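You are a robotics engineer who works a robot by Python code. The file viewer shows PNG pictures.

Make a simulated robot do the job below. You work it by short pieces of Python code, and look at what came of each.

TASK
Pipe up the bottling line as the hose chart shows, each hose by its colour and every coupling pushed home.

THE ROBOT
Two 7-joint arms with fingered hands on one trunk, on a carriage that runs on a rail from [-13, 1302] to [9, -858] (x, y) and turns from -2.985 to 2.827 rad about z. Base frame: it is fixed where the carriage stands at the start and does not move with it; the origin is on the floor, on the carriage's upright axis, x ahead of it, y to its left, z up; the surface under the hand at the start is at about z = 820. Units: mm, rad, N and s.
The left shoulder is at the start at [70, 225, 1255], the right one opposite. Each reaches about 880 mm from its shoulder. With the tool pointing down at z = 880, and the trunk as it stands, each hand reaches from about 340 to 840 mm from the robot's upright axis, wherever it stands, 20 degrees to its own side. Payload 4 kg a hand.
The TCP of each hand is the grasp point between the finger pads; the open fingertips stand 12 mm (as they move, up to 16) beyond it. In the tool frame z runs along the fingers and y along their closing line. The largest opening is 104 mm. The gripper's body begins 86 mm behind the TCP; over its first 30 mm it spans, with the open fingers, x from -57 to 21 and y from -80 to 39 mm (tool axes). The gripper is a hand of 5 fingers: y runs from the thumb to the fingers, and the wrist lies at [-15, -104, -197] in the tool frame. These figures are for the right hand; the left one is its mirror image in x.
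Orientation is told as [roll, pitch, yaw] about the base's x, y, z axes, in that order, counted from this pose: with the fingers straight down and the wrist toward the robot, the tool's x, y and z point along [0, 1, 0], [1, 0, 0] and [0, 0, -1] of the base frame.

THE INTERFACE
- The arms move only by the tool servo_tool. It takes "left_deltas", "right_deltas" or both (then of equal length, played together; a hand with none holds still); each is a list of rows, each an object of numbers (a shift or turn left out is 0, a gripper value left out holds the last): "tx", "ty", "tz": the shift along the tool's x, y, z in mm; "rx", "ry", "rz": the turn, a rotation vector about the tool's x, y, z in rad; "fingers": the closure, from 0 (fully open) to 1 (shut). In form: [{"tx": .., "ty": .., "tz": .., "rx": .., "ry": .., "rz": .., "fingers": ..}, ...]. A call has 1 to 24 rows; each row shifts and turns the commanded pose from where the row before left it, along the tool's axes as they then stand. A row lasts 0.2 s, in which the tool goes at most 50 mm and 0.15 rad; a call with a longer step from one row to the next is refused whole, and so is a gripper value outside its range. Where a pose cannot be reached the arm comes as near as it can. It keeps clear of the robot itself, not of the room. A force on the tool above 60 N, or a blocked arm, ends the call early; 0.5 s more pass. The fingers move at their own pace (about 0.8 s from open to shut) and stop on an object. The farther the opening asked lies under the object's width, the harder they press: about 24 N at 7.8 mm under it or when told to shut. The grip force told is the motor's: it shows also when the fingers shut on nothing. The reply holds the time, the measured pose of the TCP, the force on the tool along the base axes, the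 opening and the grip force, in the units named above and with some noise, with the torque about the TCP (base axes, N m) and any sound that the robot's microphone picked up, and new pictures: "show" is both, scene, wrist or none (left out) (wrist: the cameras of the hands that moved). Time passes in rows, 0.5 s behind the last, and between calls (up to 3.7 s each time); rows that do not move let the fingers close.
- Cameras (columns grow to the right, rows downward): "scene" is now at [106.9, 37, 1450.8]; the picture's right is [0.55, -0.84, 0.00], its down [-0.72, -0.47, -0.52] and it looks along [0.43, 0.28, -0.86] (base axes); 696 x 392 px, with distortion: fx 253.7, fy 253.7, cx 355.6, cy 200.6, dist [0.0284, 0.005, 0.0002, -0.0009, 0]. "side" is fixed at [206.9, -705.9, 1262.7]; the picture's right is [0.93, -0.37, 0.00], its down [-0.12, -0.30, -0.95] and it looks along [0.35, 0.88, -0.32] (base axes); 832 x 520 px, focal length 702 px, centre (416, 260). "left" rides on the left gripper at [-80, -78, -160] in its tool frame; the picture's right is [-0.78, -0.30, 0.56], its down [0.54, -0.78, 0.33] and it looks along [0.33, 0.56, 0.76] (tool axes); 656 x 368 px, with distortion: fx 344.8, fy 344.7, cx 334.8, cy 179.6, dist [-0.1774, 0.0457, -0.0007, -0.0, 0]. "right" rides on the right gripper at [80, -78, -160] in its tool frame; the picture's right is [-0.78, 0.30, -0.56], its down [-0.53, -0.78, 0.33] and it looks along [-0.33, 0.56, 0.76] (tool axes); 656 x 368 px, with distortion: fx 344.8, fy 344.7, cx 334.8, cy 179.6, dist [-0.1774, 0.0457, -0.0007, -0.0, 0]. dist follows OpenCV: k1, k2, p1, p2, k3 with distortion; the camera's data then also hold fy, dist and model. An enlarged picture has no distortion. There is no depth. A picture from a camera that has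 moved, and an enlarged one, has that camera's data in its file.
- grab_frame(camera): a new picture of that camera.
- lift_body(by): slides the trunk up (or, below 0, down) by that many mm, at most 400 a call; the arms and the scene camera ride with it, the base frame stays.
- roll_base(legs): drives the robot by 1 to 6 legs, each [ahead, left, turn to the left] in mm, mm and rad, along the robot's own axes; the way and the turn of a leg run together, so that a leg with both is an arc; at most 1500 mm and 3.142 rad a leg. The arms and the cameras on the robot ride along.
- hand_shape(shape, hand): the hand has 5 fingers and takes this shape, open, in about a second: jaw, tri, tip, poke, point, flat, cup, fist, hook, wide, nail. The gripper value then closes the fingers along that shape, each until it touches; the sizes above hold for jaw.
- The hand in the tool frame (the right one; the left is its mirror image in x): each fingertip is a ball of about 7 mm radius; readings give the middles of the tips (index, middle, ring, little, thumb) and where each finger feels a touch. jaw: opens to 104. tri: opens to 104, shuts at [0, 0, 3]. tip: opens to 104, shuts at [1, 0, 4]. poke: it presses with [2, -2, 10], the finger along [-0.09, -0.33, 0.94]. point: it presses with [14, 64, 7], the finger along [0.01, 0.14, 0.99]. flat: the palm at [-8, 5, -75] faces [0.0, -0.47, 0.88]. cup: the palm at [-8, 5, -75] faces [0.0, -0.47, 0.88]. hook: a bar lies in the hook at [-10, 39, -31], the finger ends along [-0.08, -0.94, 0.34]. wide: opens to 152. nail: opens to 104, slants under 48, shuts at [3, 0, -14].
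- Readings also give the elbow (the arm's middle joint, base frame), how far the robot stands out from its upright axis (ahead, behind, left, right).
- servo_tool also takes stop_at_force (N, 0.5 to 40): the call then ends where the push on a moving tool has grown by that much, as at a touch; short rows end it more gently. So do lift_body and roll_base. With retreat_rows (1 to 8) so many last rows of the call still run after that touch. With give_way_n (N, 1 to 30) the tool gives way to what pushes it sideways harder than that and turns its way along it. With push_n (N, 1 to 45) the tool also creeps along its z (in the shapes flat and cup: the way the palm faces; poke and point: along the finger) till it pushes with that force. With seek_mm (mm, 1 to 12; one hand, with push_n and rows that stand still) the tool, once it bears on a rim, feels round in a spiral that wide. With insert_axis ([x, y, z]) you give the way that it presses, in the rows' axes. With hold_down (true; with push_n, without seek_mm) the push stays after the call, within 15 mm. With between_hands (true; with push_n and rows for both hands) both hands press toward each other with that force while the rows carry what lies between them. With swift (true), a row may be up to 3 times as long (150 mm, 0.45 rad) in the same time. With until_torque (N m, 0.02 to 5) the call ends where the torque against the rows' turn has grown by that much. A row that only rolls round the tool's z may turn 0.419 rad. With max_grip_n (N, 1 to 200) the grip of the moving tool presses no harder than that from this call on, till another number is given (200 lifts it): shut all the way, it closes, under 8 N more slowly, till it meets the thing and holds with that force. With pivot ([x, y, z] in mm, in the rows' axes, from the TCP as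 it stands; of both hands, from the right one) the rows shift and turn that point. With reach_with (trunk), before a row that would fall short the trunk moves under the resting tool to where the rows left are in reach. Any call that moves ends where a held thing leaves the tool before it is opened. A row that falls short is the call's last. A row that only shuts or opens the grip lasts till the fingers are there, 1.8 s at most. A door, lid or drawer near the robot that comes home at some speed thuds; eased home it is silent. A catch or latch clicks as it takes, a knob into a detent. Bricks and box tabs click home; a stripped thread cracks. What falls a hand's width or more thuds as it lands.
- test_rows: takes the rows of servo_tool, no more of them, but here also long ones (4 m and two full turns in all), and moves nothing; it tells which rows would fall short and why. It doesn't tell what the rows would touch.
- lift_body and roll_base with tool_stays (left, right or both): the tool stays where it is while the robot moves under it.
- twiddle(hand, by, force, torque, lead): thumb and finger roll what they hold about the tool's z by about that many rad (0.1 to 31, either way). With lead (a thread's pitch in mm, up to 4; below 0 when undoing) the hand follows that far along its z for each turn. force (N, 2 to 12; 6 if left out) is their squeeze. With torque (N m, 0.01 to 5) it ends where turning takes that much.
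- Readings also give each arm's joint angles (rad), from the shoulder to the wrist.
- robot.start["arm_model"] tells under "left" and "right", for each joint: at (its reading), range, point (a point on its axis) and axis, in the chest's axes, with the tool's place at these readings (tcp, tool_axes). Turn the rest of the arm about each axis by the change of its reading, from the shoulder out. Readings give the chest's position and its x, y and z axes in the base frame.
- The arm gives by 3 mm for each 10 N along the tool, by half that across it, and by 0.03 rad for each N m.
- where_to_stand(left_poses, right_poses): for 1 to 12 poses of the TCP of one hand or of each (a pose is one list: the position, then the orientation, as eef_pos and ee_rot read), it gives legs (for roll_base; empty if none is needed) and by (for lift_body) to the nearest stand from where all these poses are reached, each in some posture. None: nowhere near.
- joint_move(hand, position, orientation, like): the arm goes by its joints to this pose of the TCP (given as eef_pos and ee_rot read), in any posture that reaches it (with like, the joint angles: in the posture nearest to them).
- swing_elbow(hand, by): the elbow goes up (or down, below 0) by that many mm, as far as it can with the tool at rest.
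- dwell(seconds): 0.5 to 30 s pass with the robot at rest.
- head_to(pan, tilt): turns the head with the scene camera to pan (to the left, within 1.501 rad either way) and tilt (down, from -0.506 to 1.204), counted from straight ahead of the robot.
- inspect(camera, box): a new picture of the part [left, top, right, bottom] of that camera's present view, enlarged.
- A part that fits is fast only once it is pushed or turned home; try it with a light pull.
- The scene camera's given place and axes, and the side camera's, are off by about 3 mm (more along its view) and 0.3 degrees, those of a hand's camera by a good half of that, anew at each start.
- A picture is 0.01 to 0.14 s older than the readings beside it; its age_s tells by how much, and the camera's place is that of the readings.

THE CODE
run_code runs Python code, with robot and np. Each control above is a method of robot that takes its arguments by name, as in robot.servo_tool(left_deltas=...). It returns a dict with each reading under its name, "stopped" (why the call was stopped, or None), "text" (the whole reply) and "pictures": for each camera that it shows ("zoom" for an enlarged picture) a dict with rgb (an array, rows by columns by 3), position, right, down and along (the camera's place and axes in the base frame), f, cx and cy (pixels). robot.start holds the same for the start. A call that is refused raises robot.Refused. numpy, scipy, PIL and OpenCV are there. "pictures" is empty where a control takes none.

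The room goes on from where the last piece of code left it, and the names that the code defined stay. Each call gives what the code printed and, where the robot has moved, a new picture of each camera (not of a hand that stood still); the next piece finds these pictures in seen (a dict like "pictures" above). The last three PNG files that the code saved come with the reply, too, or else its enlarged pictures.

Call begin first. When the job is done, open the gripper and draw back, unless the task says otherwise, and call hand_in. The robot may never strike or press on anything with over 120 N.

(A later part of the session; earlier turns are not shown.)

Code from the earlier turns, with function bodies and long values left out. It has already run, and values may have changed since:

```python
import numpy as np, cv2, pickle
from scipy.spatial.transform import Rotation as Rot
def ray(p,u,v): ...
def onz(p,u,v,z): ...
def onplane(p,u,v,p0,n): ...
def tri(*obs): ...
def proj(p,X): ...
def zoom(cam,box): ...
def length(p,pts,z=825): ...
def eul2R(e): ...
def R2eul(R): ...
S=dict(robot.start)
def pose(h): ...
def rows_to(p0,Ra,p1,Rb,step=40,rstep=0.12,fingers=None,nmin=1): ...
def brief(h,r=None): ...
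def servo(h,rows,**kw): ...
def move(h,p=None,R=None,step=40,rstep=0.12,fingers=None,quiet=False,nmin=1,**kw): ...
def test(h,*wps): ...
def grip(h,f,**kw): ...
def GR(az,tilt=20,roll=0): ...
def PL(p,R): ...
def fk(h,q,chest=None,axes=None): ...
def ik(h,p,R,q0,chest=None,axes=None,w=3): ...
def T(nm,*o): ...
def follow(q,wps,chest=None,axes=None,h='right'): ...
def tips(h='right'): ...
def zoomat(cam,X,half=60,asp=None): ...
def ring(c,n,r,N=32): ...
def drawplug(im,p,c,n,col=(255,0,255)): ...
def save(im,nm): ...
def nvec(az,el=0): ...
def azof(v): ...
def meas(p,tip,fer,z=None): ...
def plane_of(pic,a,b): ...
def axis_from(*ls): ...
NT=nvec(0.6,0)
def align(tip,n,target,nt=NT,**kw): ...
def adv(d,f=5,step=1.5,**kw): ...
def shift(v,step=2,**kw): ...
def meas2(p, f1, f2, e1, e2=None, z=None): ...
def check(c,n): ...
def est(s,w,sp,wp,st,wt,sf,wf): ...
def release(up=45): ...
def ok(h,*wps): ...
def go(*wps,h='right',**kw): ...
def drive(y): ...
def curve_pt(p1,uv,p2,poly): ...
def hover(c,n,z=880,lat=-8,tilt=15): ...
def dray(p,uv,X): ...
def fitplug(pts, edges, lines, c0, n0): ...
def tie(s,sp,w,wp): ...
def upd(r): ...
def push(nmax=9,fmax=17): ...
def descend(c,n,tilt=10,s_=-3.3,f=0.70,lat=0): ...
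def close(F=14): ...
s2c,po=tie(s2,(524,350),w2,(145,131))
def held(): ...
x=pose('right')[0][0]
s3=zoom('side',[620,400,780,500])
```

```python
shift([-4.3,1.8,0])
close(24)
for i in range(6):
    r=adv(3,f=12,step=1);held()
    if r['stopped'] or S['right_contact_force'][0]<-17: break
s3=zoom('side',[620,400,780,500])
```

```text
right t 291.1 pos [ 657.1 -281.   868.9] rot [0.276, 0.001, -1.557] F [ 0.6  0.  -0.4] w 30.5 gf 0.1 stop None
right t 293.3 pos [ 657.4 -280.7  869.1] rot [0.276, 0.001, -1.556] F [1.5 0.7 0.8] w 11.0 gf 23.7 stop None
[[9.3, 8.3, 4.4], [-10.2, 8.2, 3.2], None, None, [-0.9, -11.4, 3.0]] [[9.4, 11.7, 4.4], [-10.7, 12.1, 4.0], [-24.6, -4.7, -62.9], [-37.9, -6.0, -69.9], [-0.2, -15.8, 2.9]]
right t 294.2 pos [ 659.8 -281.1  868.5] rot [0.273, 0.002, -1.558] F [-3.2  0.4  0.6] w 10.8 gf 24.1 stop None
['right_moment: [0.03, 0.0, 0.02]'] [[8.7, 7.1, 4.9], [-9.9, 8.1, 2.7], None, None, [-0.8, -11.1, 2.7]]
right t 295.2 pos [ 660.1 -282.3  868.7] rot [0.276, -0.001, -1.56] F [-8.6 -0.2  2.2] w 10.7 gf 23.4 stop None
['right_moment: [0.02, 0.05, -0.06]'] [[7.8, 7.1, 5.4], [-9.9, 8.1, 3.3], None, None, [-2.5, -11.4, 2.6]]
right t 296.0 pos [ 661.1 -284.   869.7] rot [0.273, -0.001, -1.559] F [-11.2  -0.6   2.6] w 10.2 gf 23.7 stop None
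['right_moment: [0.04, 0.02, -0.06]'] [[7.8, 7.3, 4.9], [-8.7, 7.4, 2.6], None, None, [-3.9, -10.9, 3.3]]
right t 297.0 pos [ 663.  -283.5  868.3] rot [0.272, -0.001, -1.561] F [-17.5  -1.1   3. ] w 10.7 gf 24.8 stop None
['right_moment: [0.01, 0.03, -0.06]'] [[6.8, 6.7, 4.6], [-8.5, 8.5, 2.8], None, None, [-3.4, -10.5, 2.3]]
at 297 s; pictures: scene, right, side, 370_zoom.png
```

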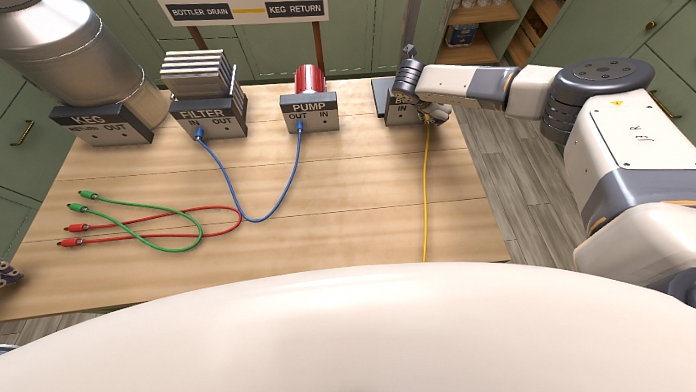

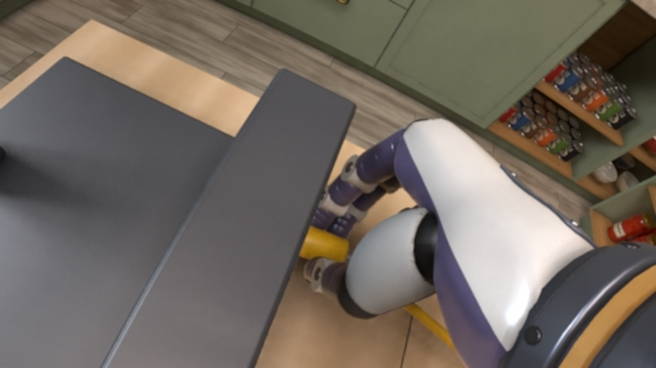

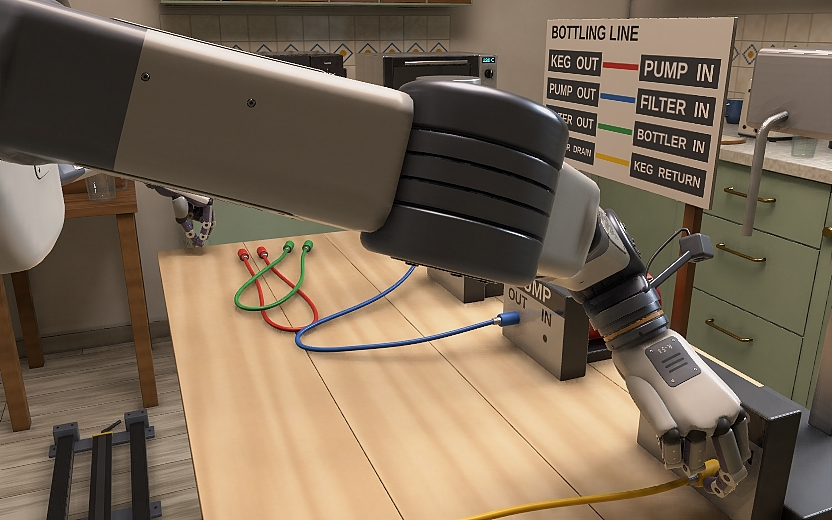

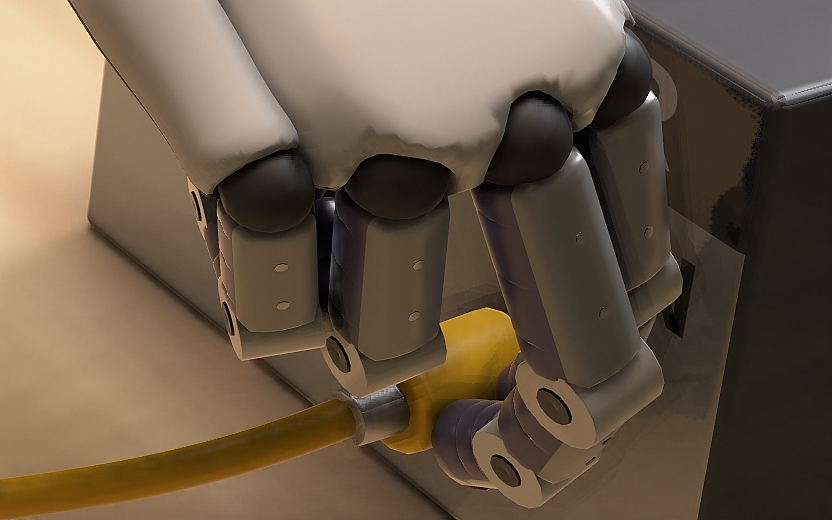

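```python
shift(-5*NT+[0,1.8,1.6])
sA=zoom('side',[620,400,780,500])
for i in range(4):
    r=adv(2.5,f=12,step=0.8);held()
    if r['stopped'] or S['right_contact_force'][0]<-18: break
s3=zoom('side',[620,400,780,500])
```

```text
right t 297.9 pos [ 663.1 -280.4  870.5] rot [0.275, 0.0, -1.558] F [-7.  -0.1  0.7] w 10.9 gf 24.1 stop None
right t 298.9 pos [ 663.5 -280.6  870.4] rot [0.274, 0.001, -1.558] F [-10.6   0.4   0.5] w 10.9 gf 23.7 stop None
['right_moment: [-0.03, 0.01, 0.02]'] [[7.7, 8.0, 5.3], [-8.3, 8.0, 2.9], None, None, [-1.7, -11.1, 2.3]]
right t 300.2 pos [ 665.8 -281.8  869. ] rot [0.274, 0.001, -1.558] F [-10.4  -0.5   1.4] w 11.0 gf 23.9 stop None
['right_moment: [-0.01, 0.01, -0.04]'] [[6.3, 8.5, 4.4], [-8.8, 7.5, 1.8], None, None, [-2.1, -11.3, 3.7]]
right t 301.2 pos [ 668.  -281.2  869.2] rot [0.275, 0.0, -1.56] F [-10.4  -1.3   1.7] w 11.0 gf 23.9 stop None
['right_moment: [0.0, 0.03, 0.0]'] [[7.4, 7.2, 4.7], [-9.6, 8.1, 3.4], None, None, [-1.7, -11.3, 3.1]]
right t 302.2 pos [ 668.5 -281.3  869.2] rot [0.273, 0.0, -1.56] F [-15.9  -1.5   1. ] w 11.0 gf 24.4 stop None
['right_moment: [-0.04, 0.07, -0.04]'] [[7.0, 7.5, 4.8], [-9.4, 8.3, 2.8], None, None, [-2.2, -11.1, 2.5]]
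at 302 s; pictures: scene, right, side, 373_zoom.png, 378_zoom.png
```

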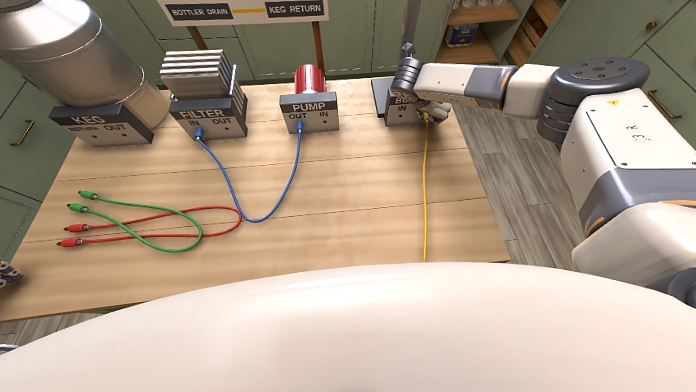

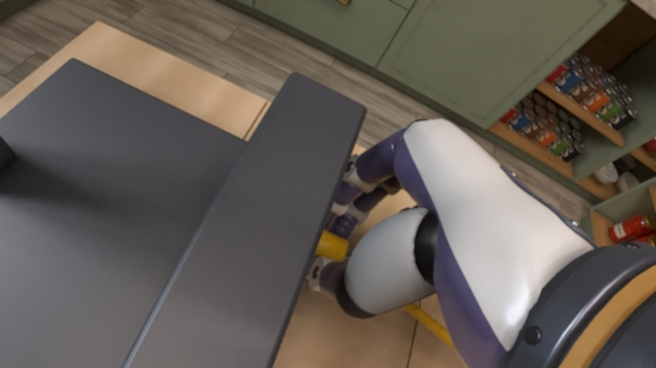

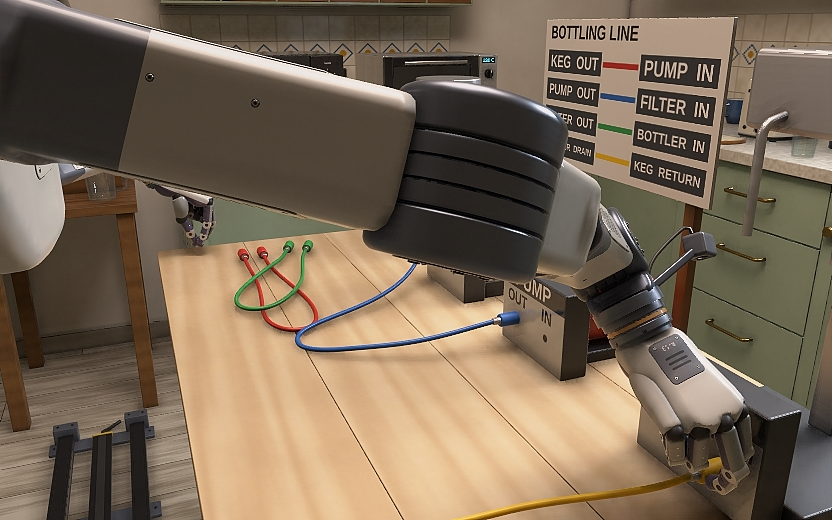

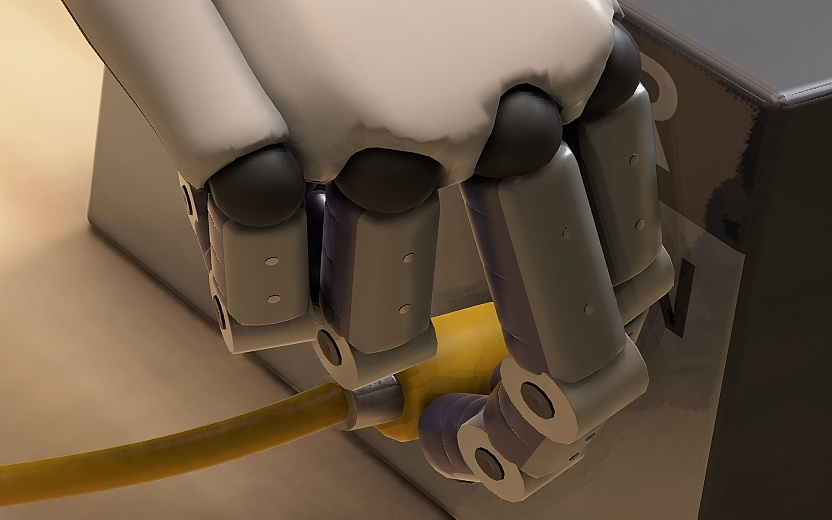

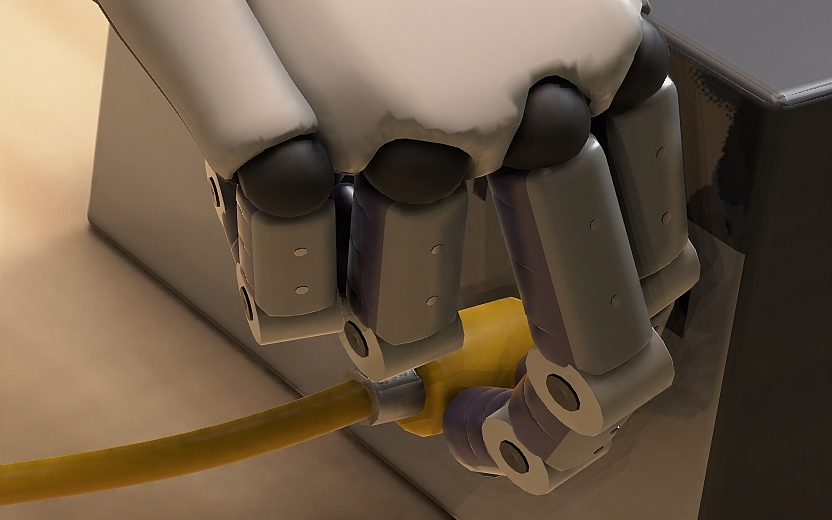

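```python
adv(2,f=8,step=0.7)
release()
s3=zoom('side',[620,400,780,500])
w3=zoomat('right',po,60)
grip('left',0.0)
go(([300,700,1000],GR(92,0)),h='left',step=25)
print(S['left_fingertips'])
```

```text
right t 303.1 pos [ 668.6 -280.8  869.4] rot [0.27, -0.001, -1.563] F [-19.2  -0.8   0.9] w 10.9 gf 24.2 stop None
['right_moment: [0.02, 0.08, -0.15]'] [[8.7, 7.9, 5.8], [-9.4, 8.2, 2.8], None, None, [-4.1, -11.6, 2.9]]
right t 304.1 pos [ 669.1 -280.   868.7] rot [0.279, 0.001, -1.56] F [-5.  -1.9  0.5] w 10.8 gf 23.9 stop None
right t 307.4 pos [ 657.6 -279.7  870.2] rot [0.279, 0.001, -1.56] F [-0.9  0.6  0.2] w 34.2 gf 0.1 stop None
right t 309.2 pos [ 632.8 -280.4  916. ] rot [0.279, 0.001, -1.56] F [-0.1 -0.2 -0.3] w 34.2 gf 0.1 stop None
left t 316.4 pos [302.1 699.1 998.9] rot [0.001, -0.004, 0.033] F [-0.6  0.3  0.4] w 96.8 gf 0.0 stop None
[[-9.0, 57.7, 2.8], [8.0, 59.0, 3.8], [25.2, -7.0, -54.9], [36.2, -8.2, -60.3], [0.1, -59.5, 1.6]]
at 317 s; pictures: scene, right, left, side, 385_zoom.png, 387_zoom.png
```

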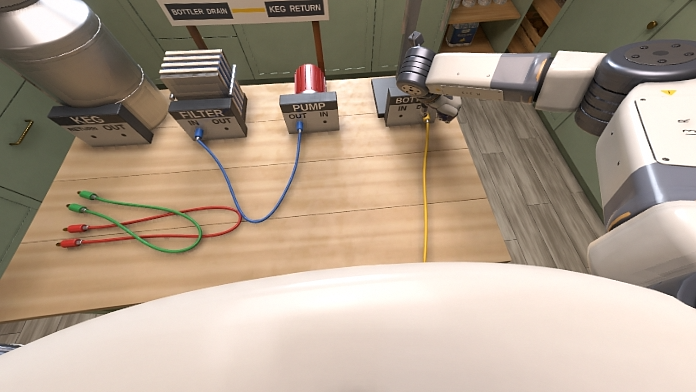

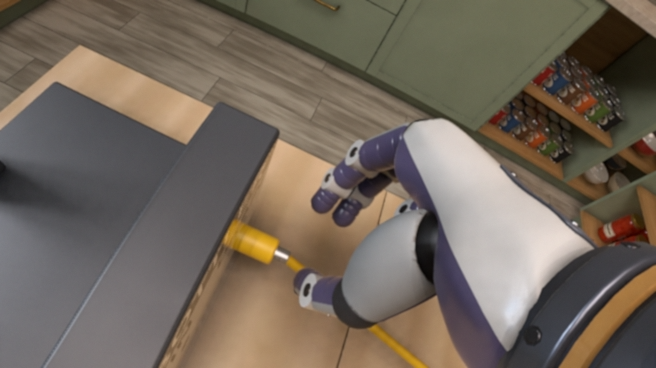

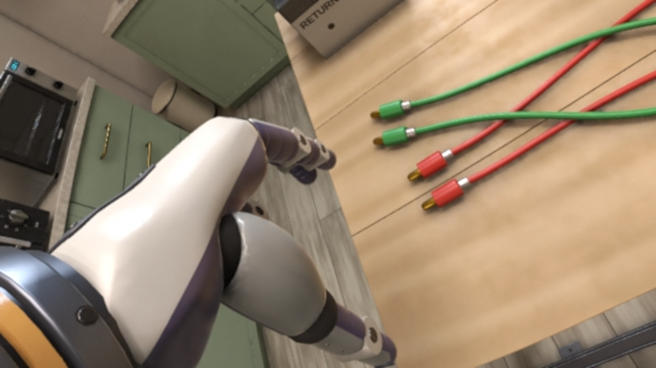

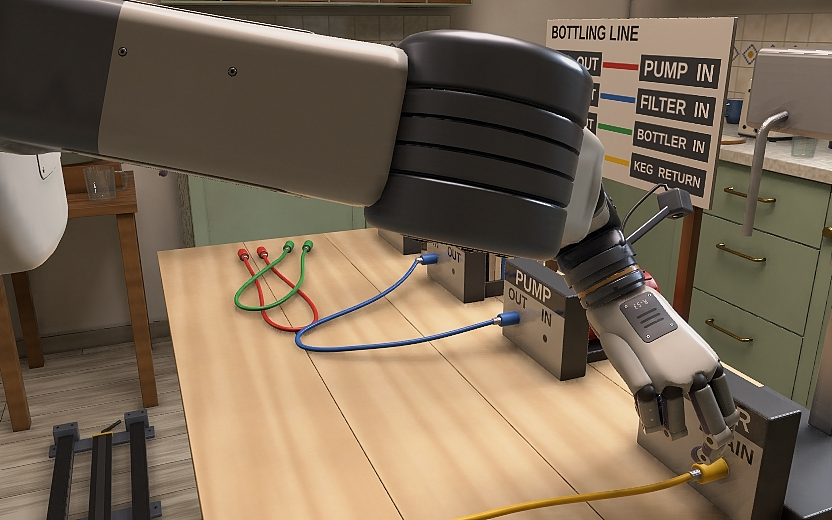

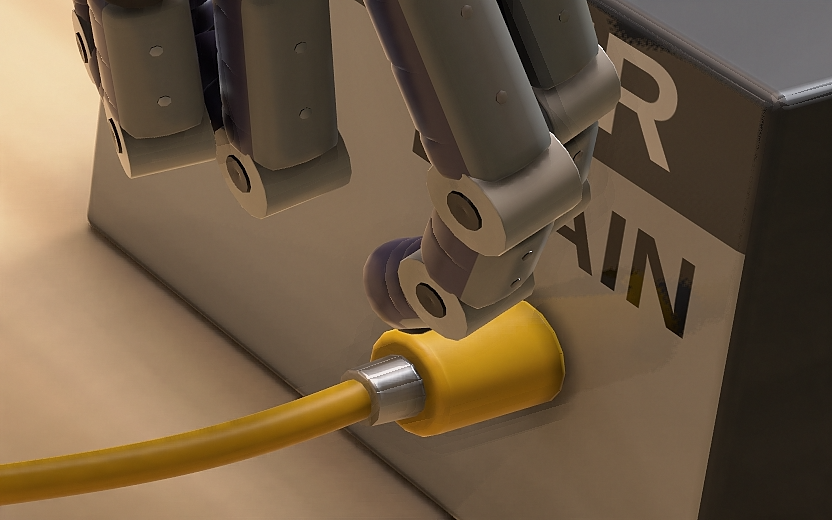

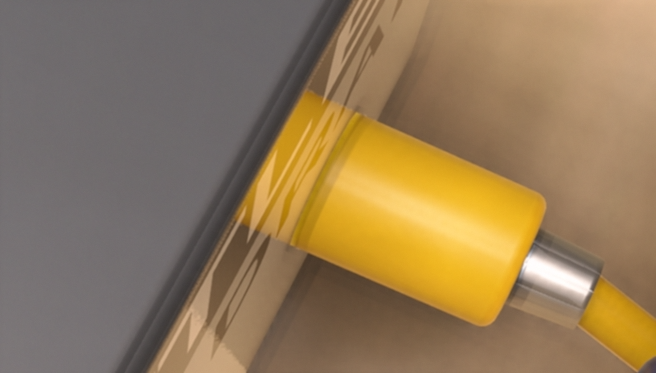

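```python
go(([580,-270,980],GR(10,15)),([520,-150,1080],GR(60,10)),step=35)
RLk=Rot.from_euler('y',25,degrees=True).as_matrix()@GR(90,0)
print(RLk@np.array([0.33,0.56,0.76]))
r=upd(robot.head_to(pan=-1.3,tilt=1.2))
save(r['pictures']['scene']['rgb'],'a.png')
go(([330,560,1120],GR(60,0)),h='left',step=35)
```

```text
right t 320.0 pos [ 581.7 -269.4  980.4] rot [0.263, 0.004, -1.4] F [0.7 0.5 0.9] w 34.2 gf 0.1 stop None
right t 322.2 pos [ 518.9 -149.7 1078.2] rot [0.167, -0.002, -0.521] F [0.4 0.6 0.3] w 34.2 gf 0.0 stop None
[ 0.19  0.33 -0.93]
left t 326.3 pos [ 329.6  558.  1118.8] rot [0.003, 0.003, -0.523] F [-0.2 -0.4  0.5] w 96.8 gf 0.1 stop None
at 326 s; pictures: scene, right, left, side, a.png
```

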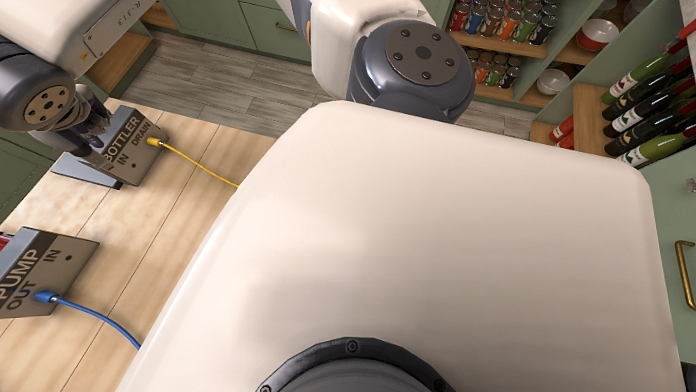

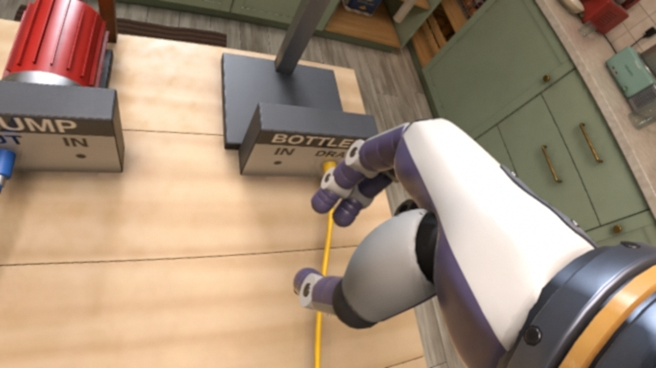

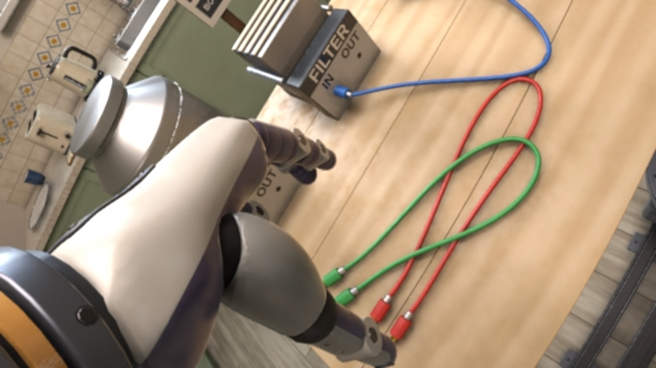

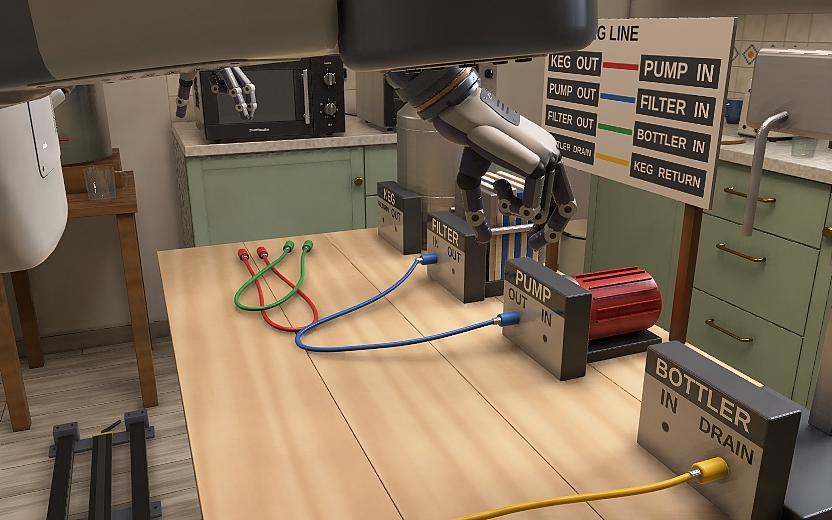

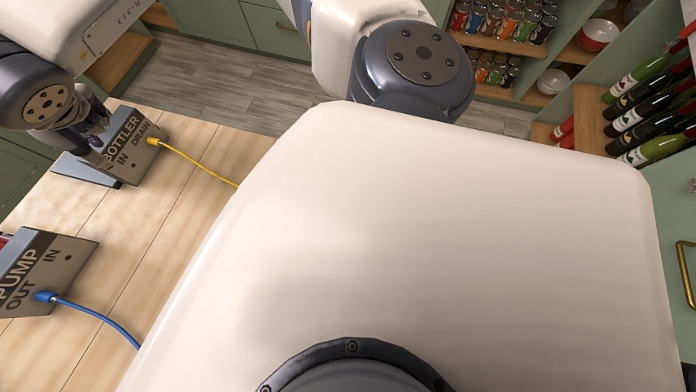

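```python
CL=dict(pos=np.array([-80,-78,-160.]),r=np.array([-0.78,-0.30,0.56]),d=np.array([0.54,-0.78,0.33]),a=np.array([0.33,0.56,0.76]))
def aimL(cam,target,Rbase,uv=(500,150)):
    v=CL['a']+CL['r']*(uv[0]-335)/345+CL['d']*(uv[1]-180)/345;v=Rbase@v/np.linalg.norm(v)
    t=np.array(target,float)-cam;t/=np.linalg.norm(t);ax=np.cross(v,t)
    R=Rot.from_rotvec(ax/np.linalg.norm(ax)*np.arccos(v@t)).as_matrix()@Rbase
    return np.array(cam)-R@CL['pos'],R
pL,RL=aimL(np.array([200,560,1200.]),[190,-280,250],GR(60,0))
print(pL,R2eul(RL))
go((pL,RL),h='left',step=30)
```

```text
[ 257.21  501.66 1022.78] [-0.48 -0.02 -0.76]
left t 330.1 pos [ 256.1  501.  1024.1] rot [-0.485, -0.021, -0.762] F [-0.1  0.1  0.3] w 96.8 gf 0.0 stop None
at 330 s; pictures: scene, left, side
```

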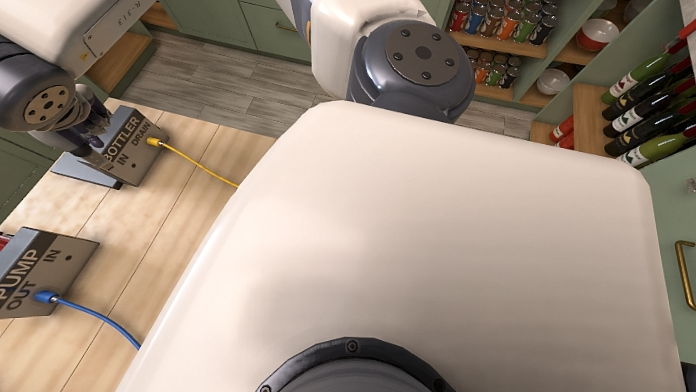

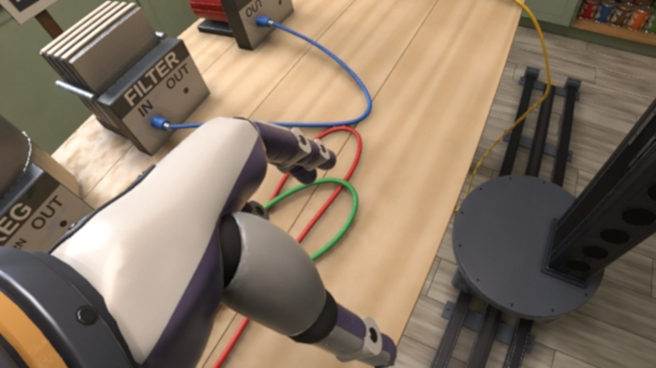

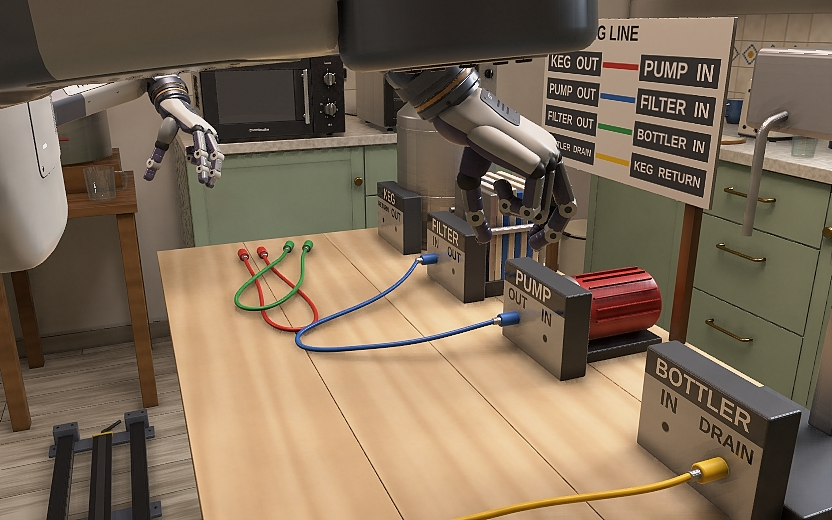

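```python
lz=zoom('left',[420,120,540,230])
lz2=zoom('left',[430,0,600,200])
l=seen['left']
for uv in [(457,210),(470,180),(500,135),(549,88),(520,3)]:
    print(uv,[onz(l,*uv,z).round() for z in (5,150,400,820)])
```

```text
(457, 210) [array([ 240., -148.,    5.]), array([235., -62., 150.]), array([227.,  86., 400.]), array([214., 335., 820.])]
(470, 180) [array([ 235., -303.,    5.]), array([ 231., -199.,  150.]), array([224., -18., 400.]), array([212., 286., 820.])]
(500, 135) [array([ 180., -593.,    5.]), array([ 183., -453.,  150.]), array([ 187., -212.,  400.]), array([195., 193., 820.])]
(549, 88) [array([   18., -1011.,     5.]), array([  40., -820.,  150.]), array([  79., -492.,  400.]), array([143.,  60., 820.])]
(520, 3) [array([  302., -1815.,     5.]), array([  290., -1527.,   150.]), array([  269., -1030.,   400.]), array([ 233., -196.,  820.])]
at 332 s; pictures: 402_zoom.png, 403_zoom.png
```

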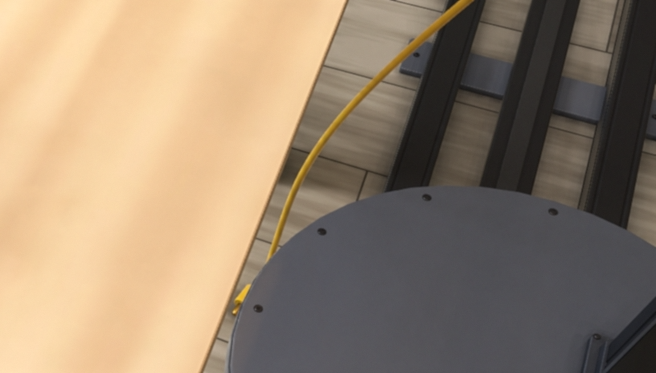

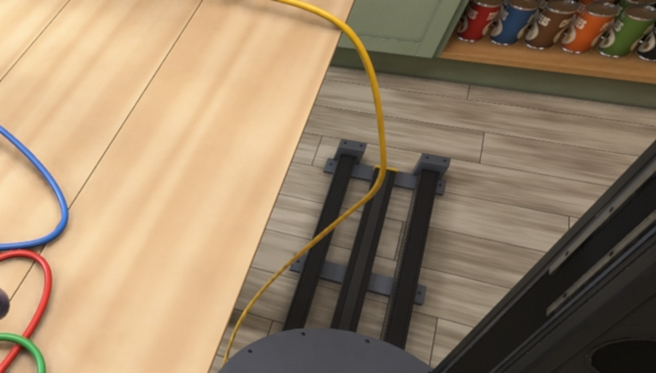

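```python
go(([340,530,1150],GR(90,0)),h='left',step=35)
go(([470,-130,1060],GR(75,10)))
r=upd(robot.head_to(pan=0.0,tilt=1.05))
drive(620)
hz=zoom('scene',[290,140,490,270])
sz=zoom('side',[620,400,780,500])
```

```text
left t 336.6 pos [ 339.8  530.9 1150.7] rot [-0.003, 0.0, 0.003] F [ 0.6 -0.2 -0.1] w 96.8 gf 0.1 stop None
right t 338.4 pos [ 470.4 -130.4 1058.5] rot [0.177, 0.003, -0.258] F [ 0.3 -0.7  0.9] w 34.2 gf 0.1 stop None
base [-9.7, 629.7, -0.003] None
right t 344.2 pos [ 462.7  494.1 1060.2] rot [0.177, 0.002, -0.262] F [ 0.5  0.  -0.4] w 34.2 gf 0.1 stop None
at 345 s; pictures: scene, right, left, side, 410_zoom.png, 411_zoom.png
```

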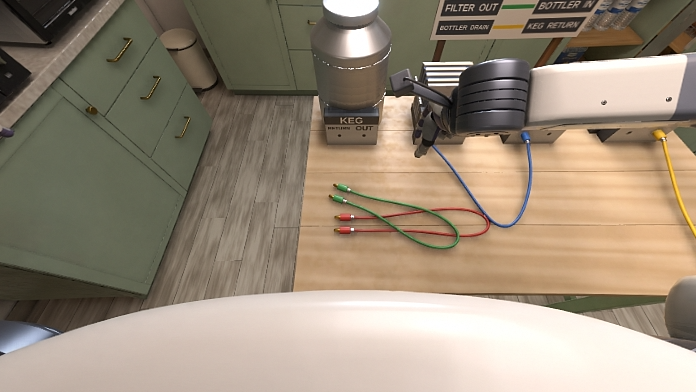

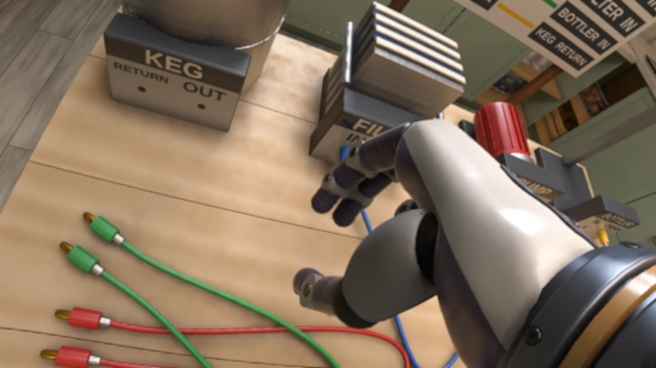

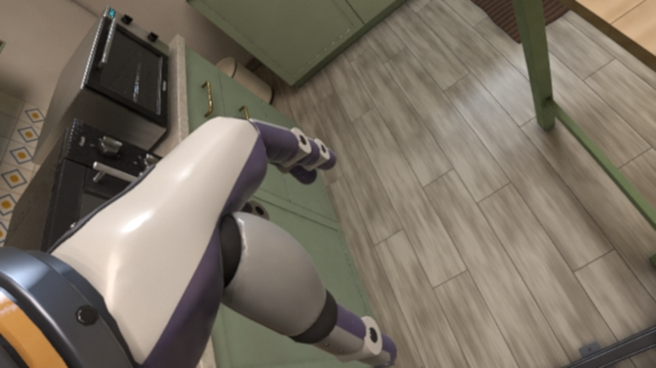

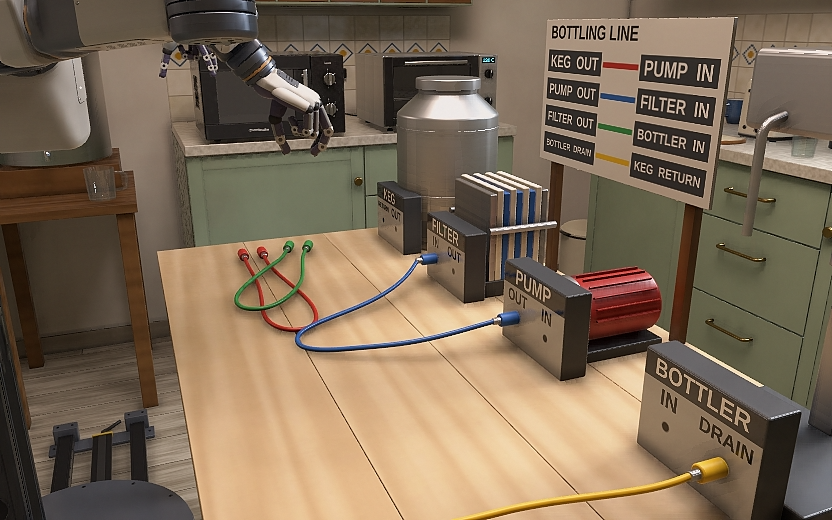

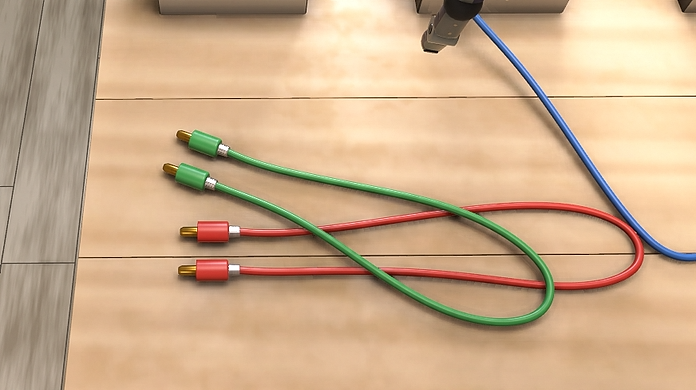

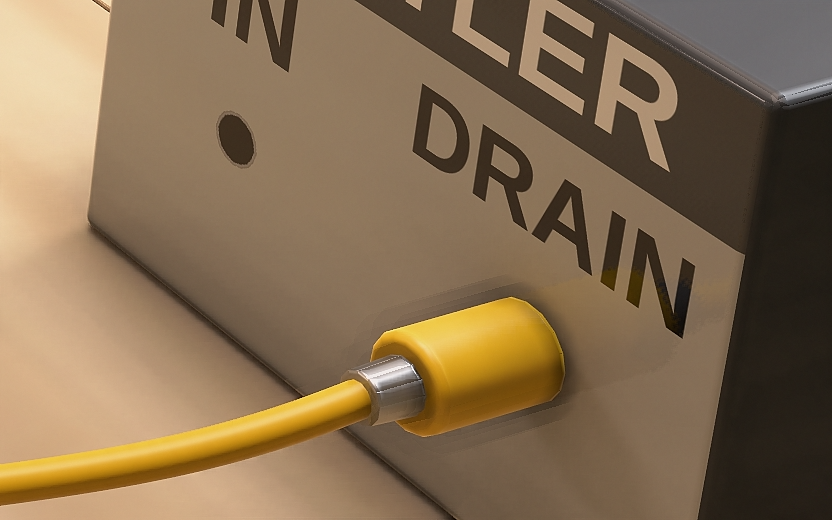

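```python
sd=seen['side'];w=seen['right'];sc=seen['scene']
print('plate',[onplane(sd,490,194,[0,y,0],[0,1,0]) for y in (285,295,305)],[onplane(sd,456,178,[0,y,0],[0,1,0]) for y in (415,425)])
print('plate tri',tri((sd,456,178),(w,356,54)))
print('keg',[onplane(sd,u,v,[0,640,0],[0,1,0]) for u,v in [(397,120),(497,120),(415,92),(415,78),(478,78),(397,180)]])
c,n=meas(hz,(177,133),(228,152))
go(([480,600,960],GR(azof(n),12)),step=35)
wz=hover(c,n,tilt=12)
```

```text
plate [array([ 726.4,  285. , 1002.8]), array([ 731.65,  295.  , 1000.17]), array([736.89, 305.  , 997.55])] [array([ 725.4,  415. , 1003.8]), array([ 730.02,  425.  , 1001.49])]
plate tri (array([732.82, 444.69, 989.03]), array([10.08, 10.08]))
keg [array([ 696.22,  640.  , 1080.81]), array([ 923.22,  640.  , 1070.24]), array([ 735.25,  640.  , 1134.68]), array([ 735.26,  640.  , 1162.01]), array([ 875.39,  640.  , 1158.43]), array([695.1 , 640.  , 957.97])]
len 54.4 az 66.4 c [507.86 666.82 829.  ]
right t 348.2 pos [479.5 601.1 961.8] rot [0.206, -0.004, -0.409] F [0.  0.1 0. ] w 34.2 gf 0.0 stop None
right t 350.0 pos [497.7 663.8 878.6] rot [0.211, 0.002, -0.418] F [ 0.9 -1.1  0. ] w 34.2 gf 0.0 stop None
at 350 s; pictures: scene, right, side, 418_zoom.png
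```

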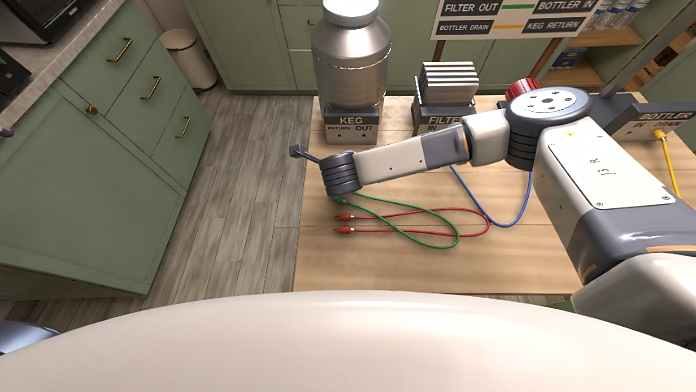

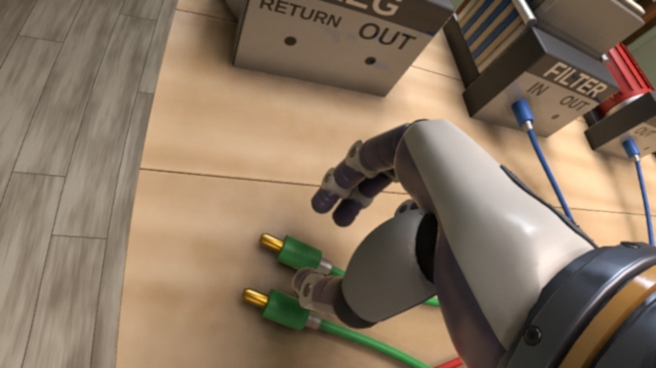

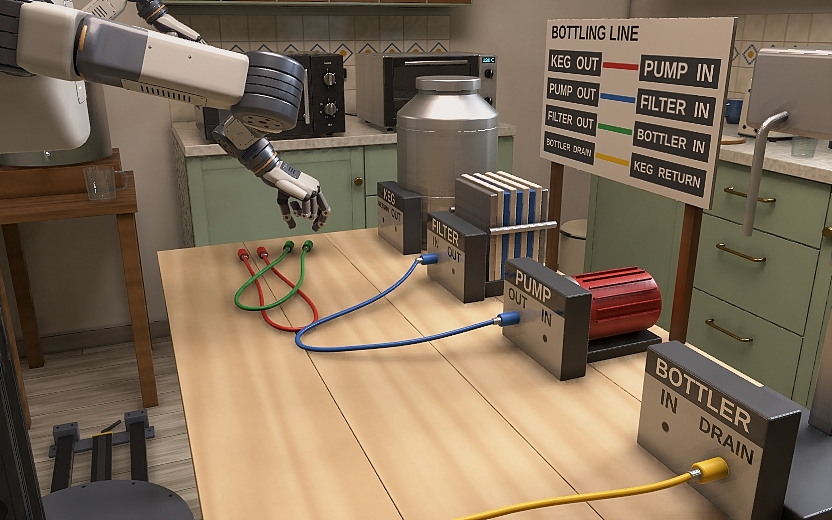

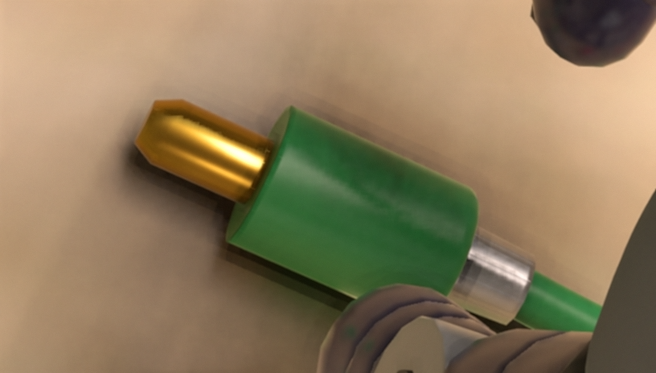

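```python
c,n=meas2(wz,(292,106),(227,241),(470,190),(355,298))
descend(c,n,tilt=12,f=0.725,lat=1.5,s_=-3.8)
wz=check(c,n)
save(zoomat('side',c+[0,0,10],55)['rgb'],'b.png')
```

```text
az [np.float64(66.2), np.float64(66.7)] c [503.13 663.66 829.  ]
right t 356.3 pos [502.1 659.  833.9] rot [0.21, -0.001, -0.409] F [ 0.6 -0.3  2.1] w 26.7 gf 0.0 stop None
target [502.99 659.57] 832.1798397748862 [None, [-12.7, 18.6, 12.0], None, None, None]
tips along [  5.18 -12.17  -4.01] z [831.51 828.02 830.96]
at 357 s; pictures: scene, right, side, a.png, b.png
```

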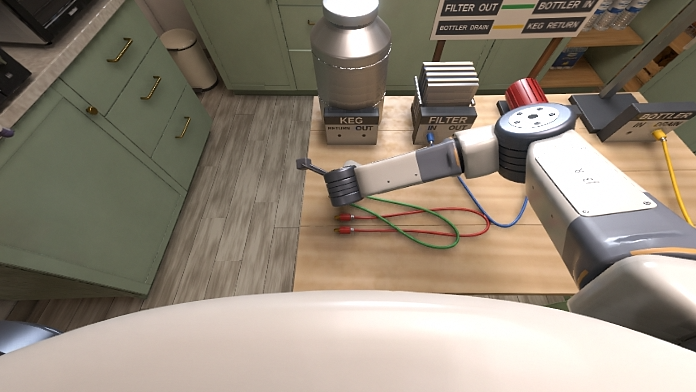

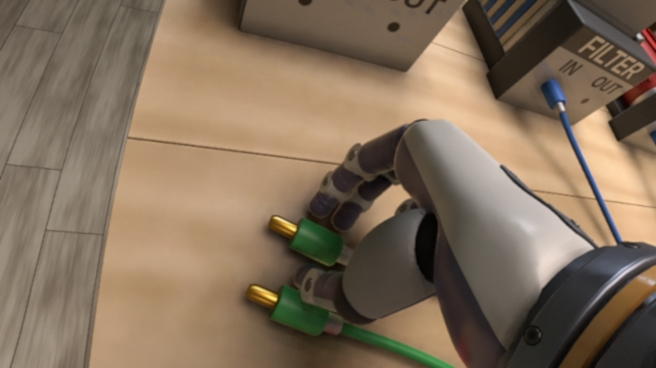

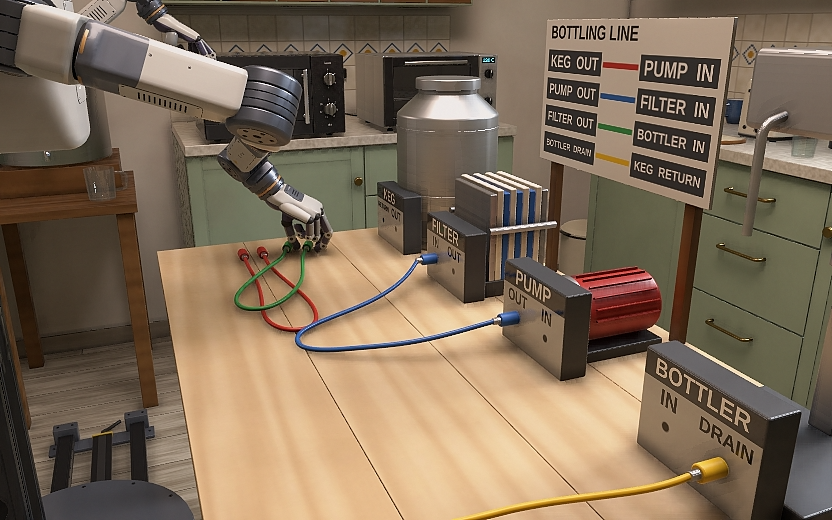

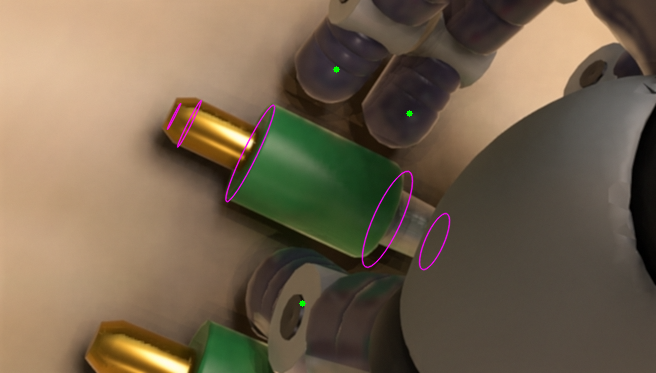

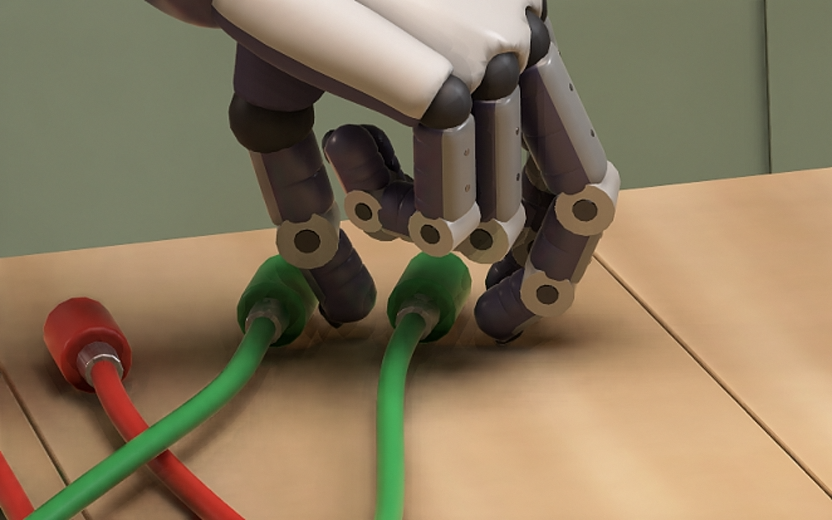

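```python
wps=[([510,650,870],GR(62,12)),([560,520,940],GR(40,12)),([585,380,930],GR(10,12)),([606,318.5,873],GR(0.6,13))]
ok('right',*wps)
shift(0.6*n)
close(14)
for p,R in wps:
    move('right',p,R,step=25,rstep=0.1);held()
print(S.get('right_touch'),S['right_fingertips'])
s1=zoom('side',[385,225,505,300])
w1=zoom('right',[160,150,360,280])
```

```text
right t 359.8 pos [501.8 658.9 833.4] rot [0.21, -0.001, -0.409] F [-0.6  0.4  1.3] w 28.3 gf 0.0 stop None
right t 361.8 pos [501.2 661.  833.8] rot [0.212, -0.001, -0.409] F [ 1.2 -0.1  2. ] w 10.5 gf 14.3 stop None
[[9.0, 6.8, 5.3], [-8.3, 8.8, 3.9], None, None, [0.2, -11.0, 4.0]] [[8.9, 11.0, 4.5], [-7.6, 14.5, 4.4], [-25.4, -6.6, -64.6], [-35.6, -7.5, -69.4], [-1.0, -15.7, 3.0]]
right t 363.0 pos [510.8 650.5 869.5] rot [0.209, -0.002, -0.49] F [-0.5  0.1  0.3] w 10.9 gf 13.6 stop None
right t 365.0 pos [560.3 518.2 939.8] rot [0.204, -0.002, -0.875] F [0.1 0.7 0.2] w 10.7 gf 14.2 stop None
right t 366.9 pos [584.6 379.6 930.2] rot [0.21, 0.005, -1.395] F [ 0.7 -0.5  0.4] w 10.4 gf 13.7 stop None
right t 368.4 pos [606.1 319.1 873.4] rot [0.229, 0.001, -1.559] F [-1.  -0.1 -0.3] w 9.6 gf 9.7 stop None
[[9.1, 5.9, 4.7], [-9.4, 8.3, 4.3], None, None, [0.3, -10.9, 3.9]] [[9.4, 11.8, 3.8], [-9.0, 14.5, 4.5], [-24.8, -5.2, -64.6], [-36.9, -5.1, -70.7], [-1.0, -16.8, 2.8]]
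at 369 s; pictures: scene, right, side, 436_zoom.png, 437_zoom.png
```

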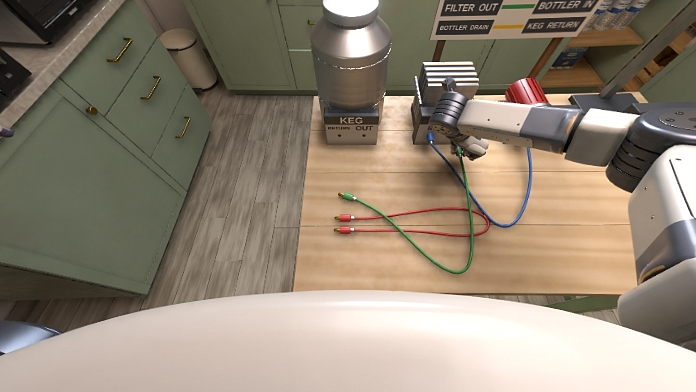

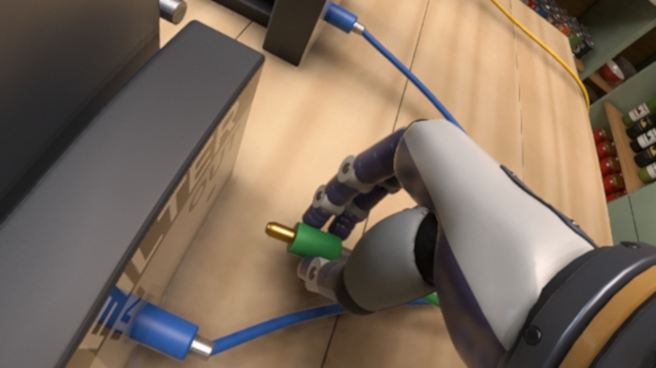

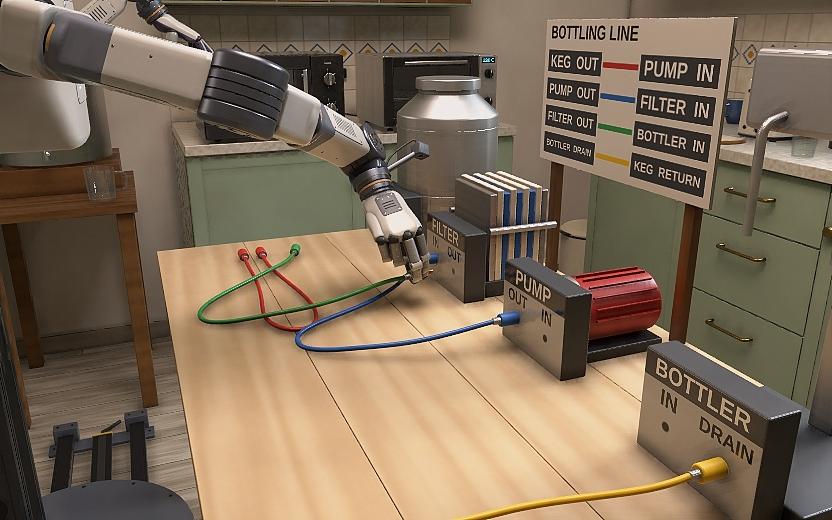

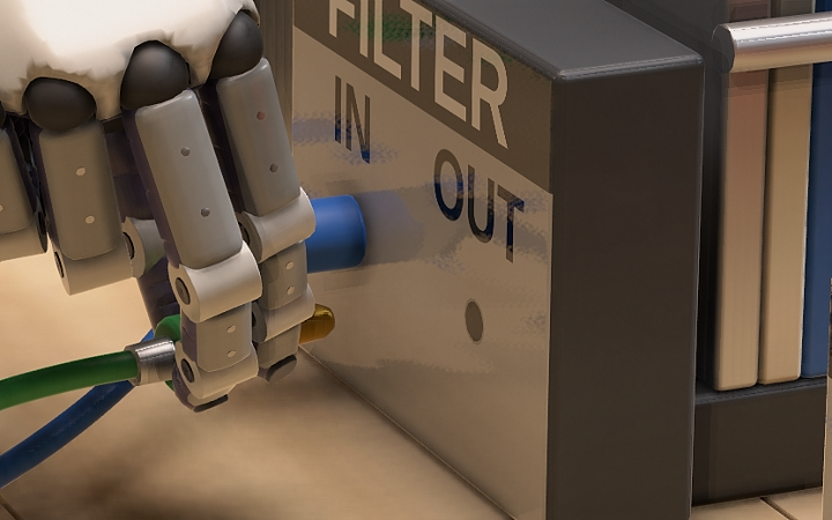

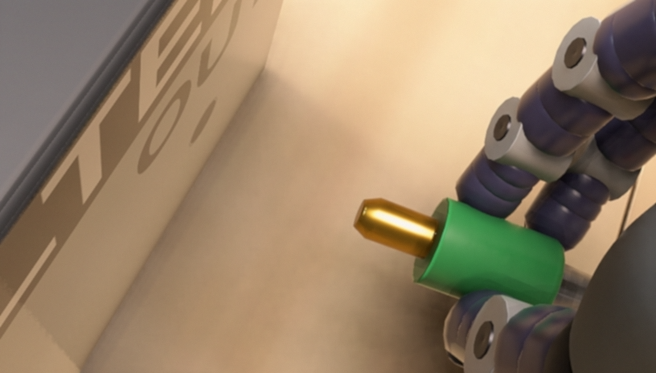

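```python
po,tip,n=est(s1,w1,(474,321),(203,122),(331,319),(360,216),(135,365),(578,287))
align(tip,n,po-22*NT,step=10);held()
s2=zoom('side',[385,225,505,300])
w2=zoom('right',[200,150,360,270]);print(S.get('right_touch'))
```

```text
port [677.46 319.05 864.59] [1.76 1.76]
tip [641.35 324.19 868.4 ] [1.85 1.85]
az 8.8 el 2.0
gap [36.1  -5.14 -3.81]
right t 371.5 pos [620.7 319.6 870.3] rot [0.198, 0.0, -1.703] F [-0.5  0.9 -0.6] w 9.9 gf 9.5 stop None
[[8.3, 7.2, 5.3], [-9.3, 8.3, 3.6], None, None, [0.0, -10.4, 3.2]]
at 372 s; pictures: scene, right, side, 440_zoom.png, 441_zoom.png
```

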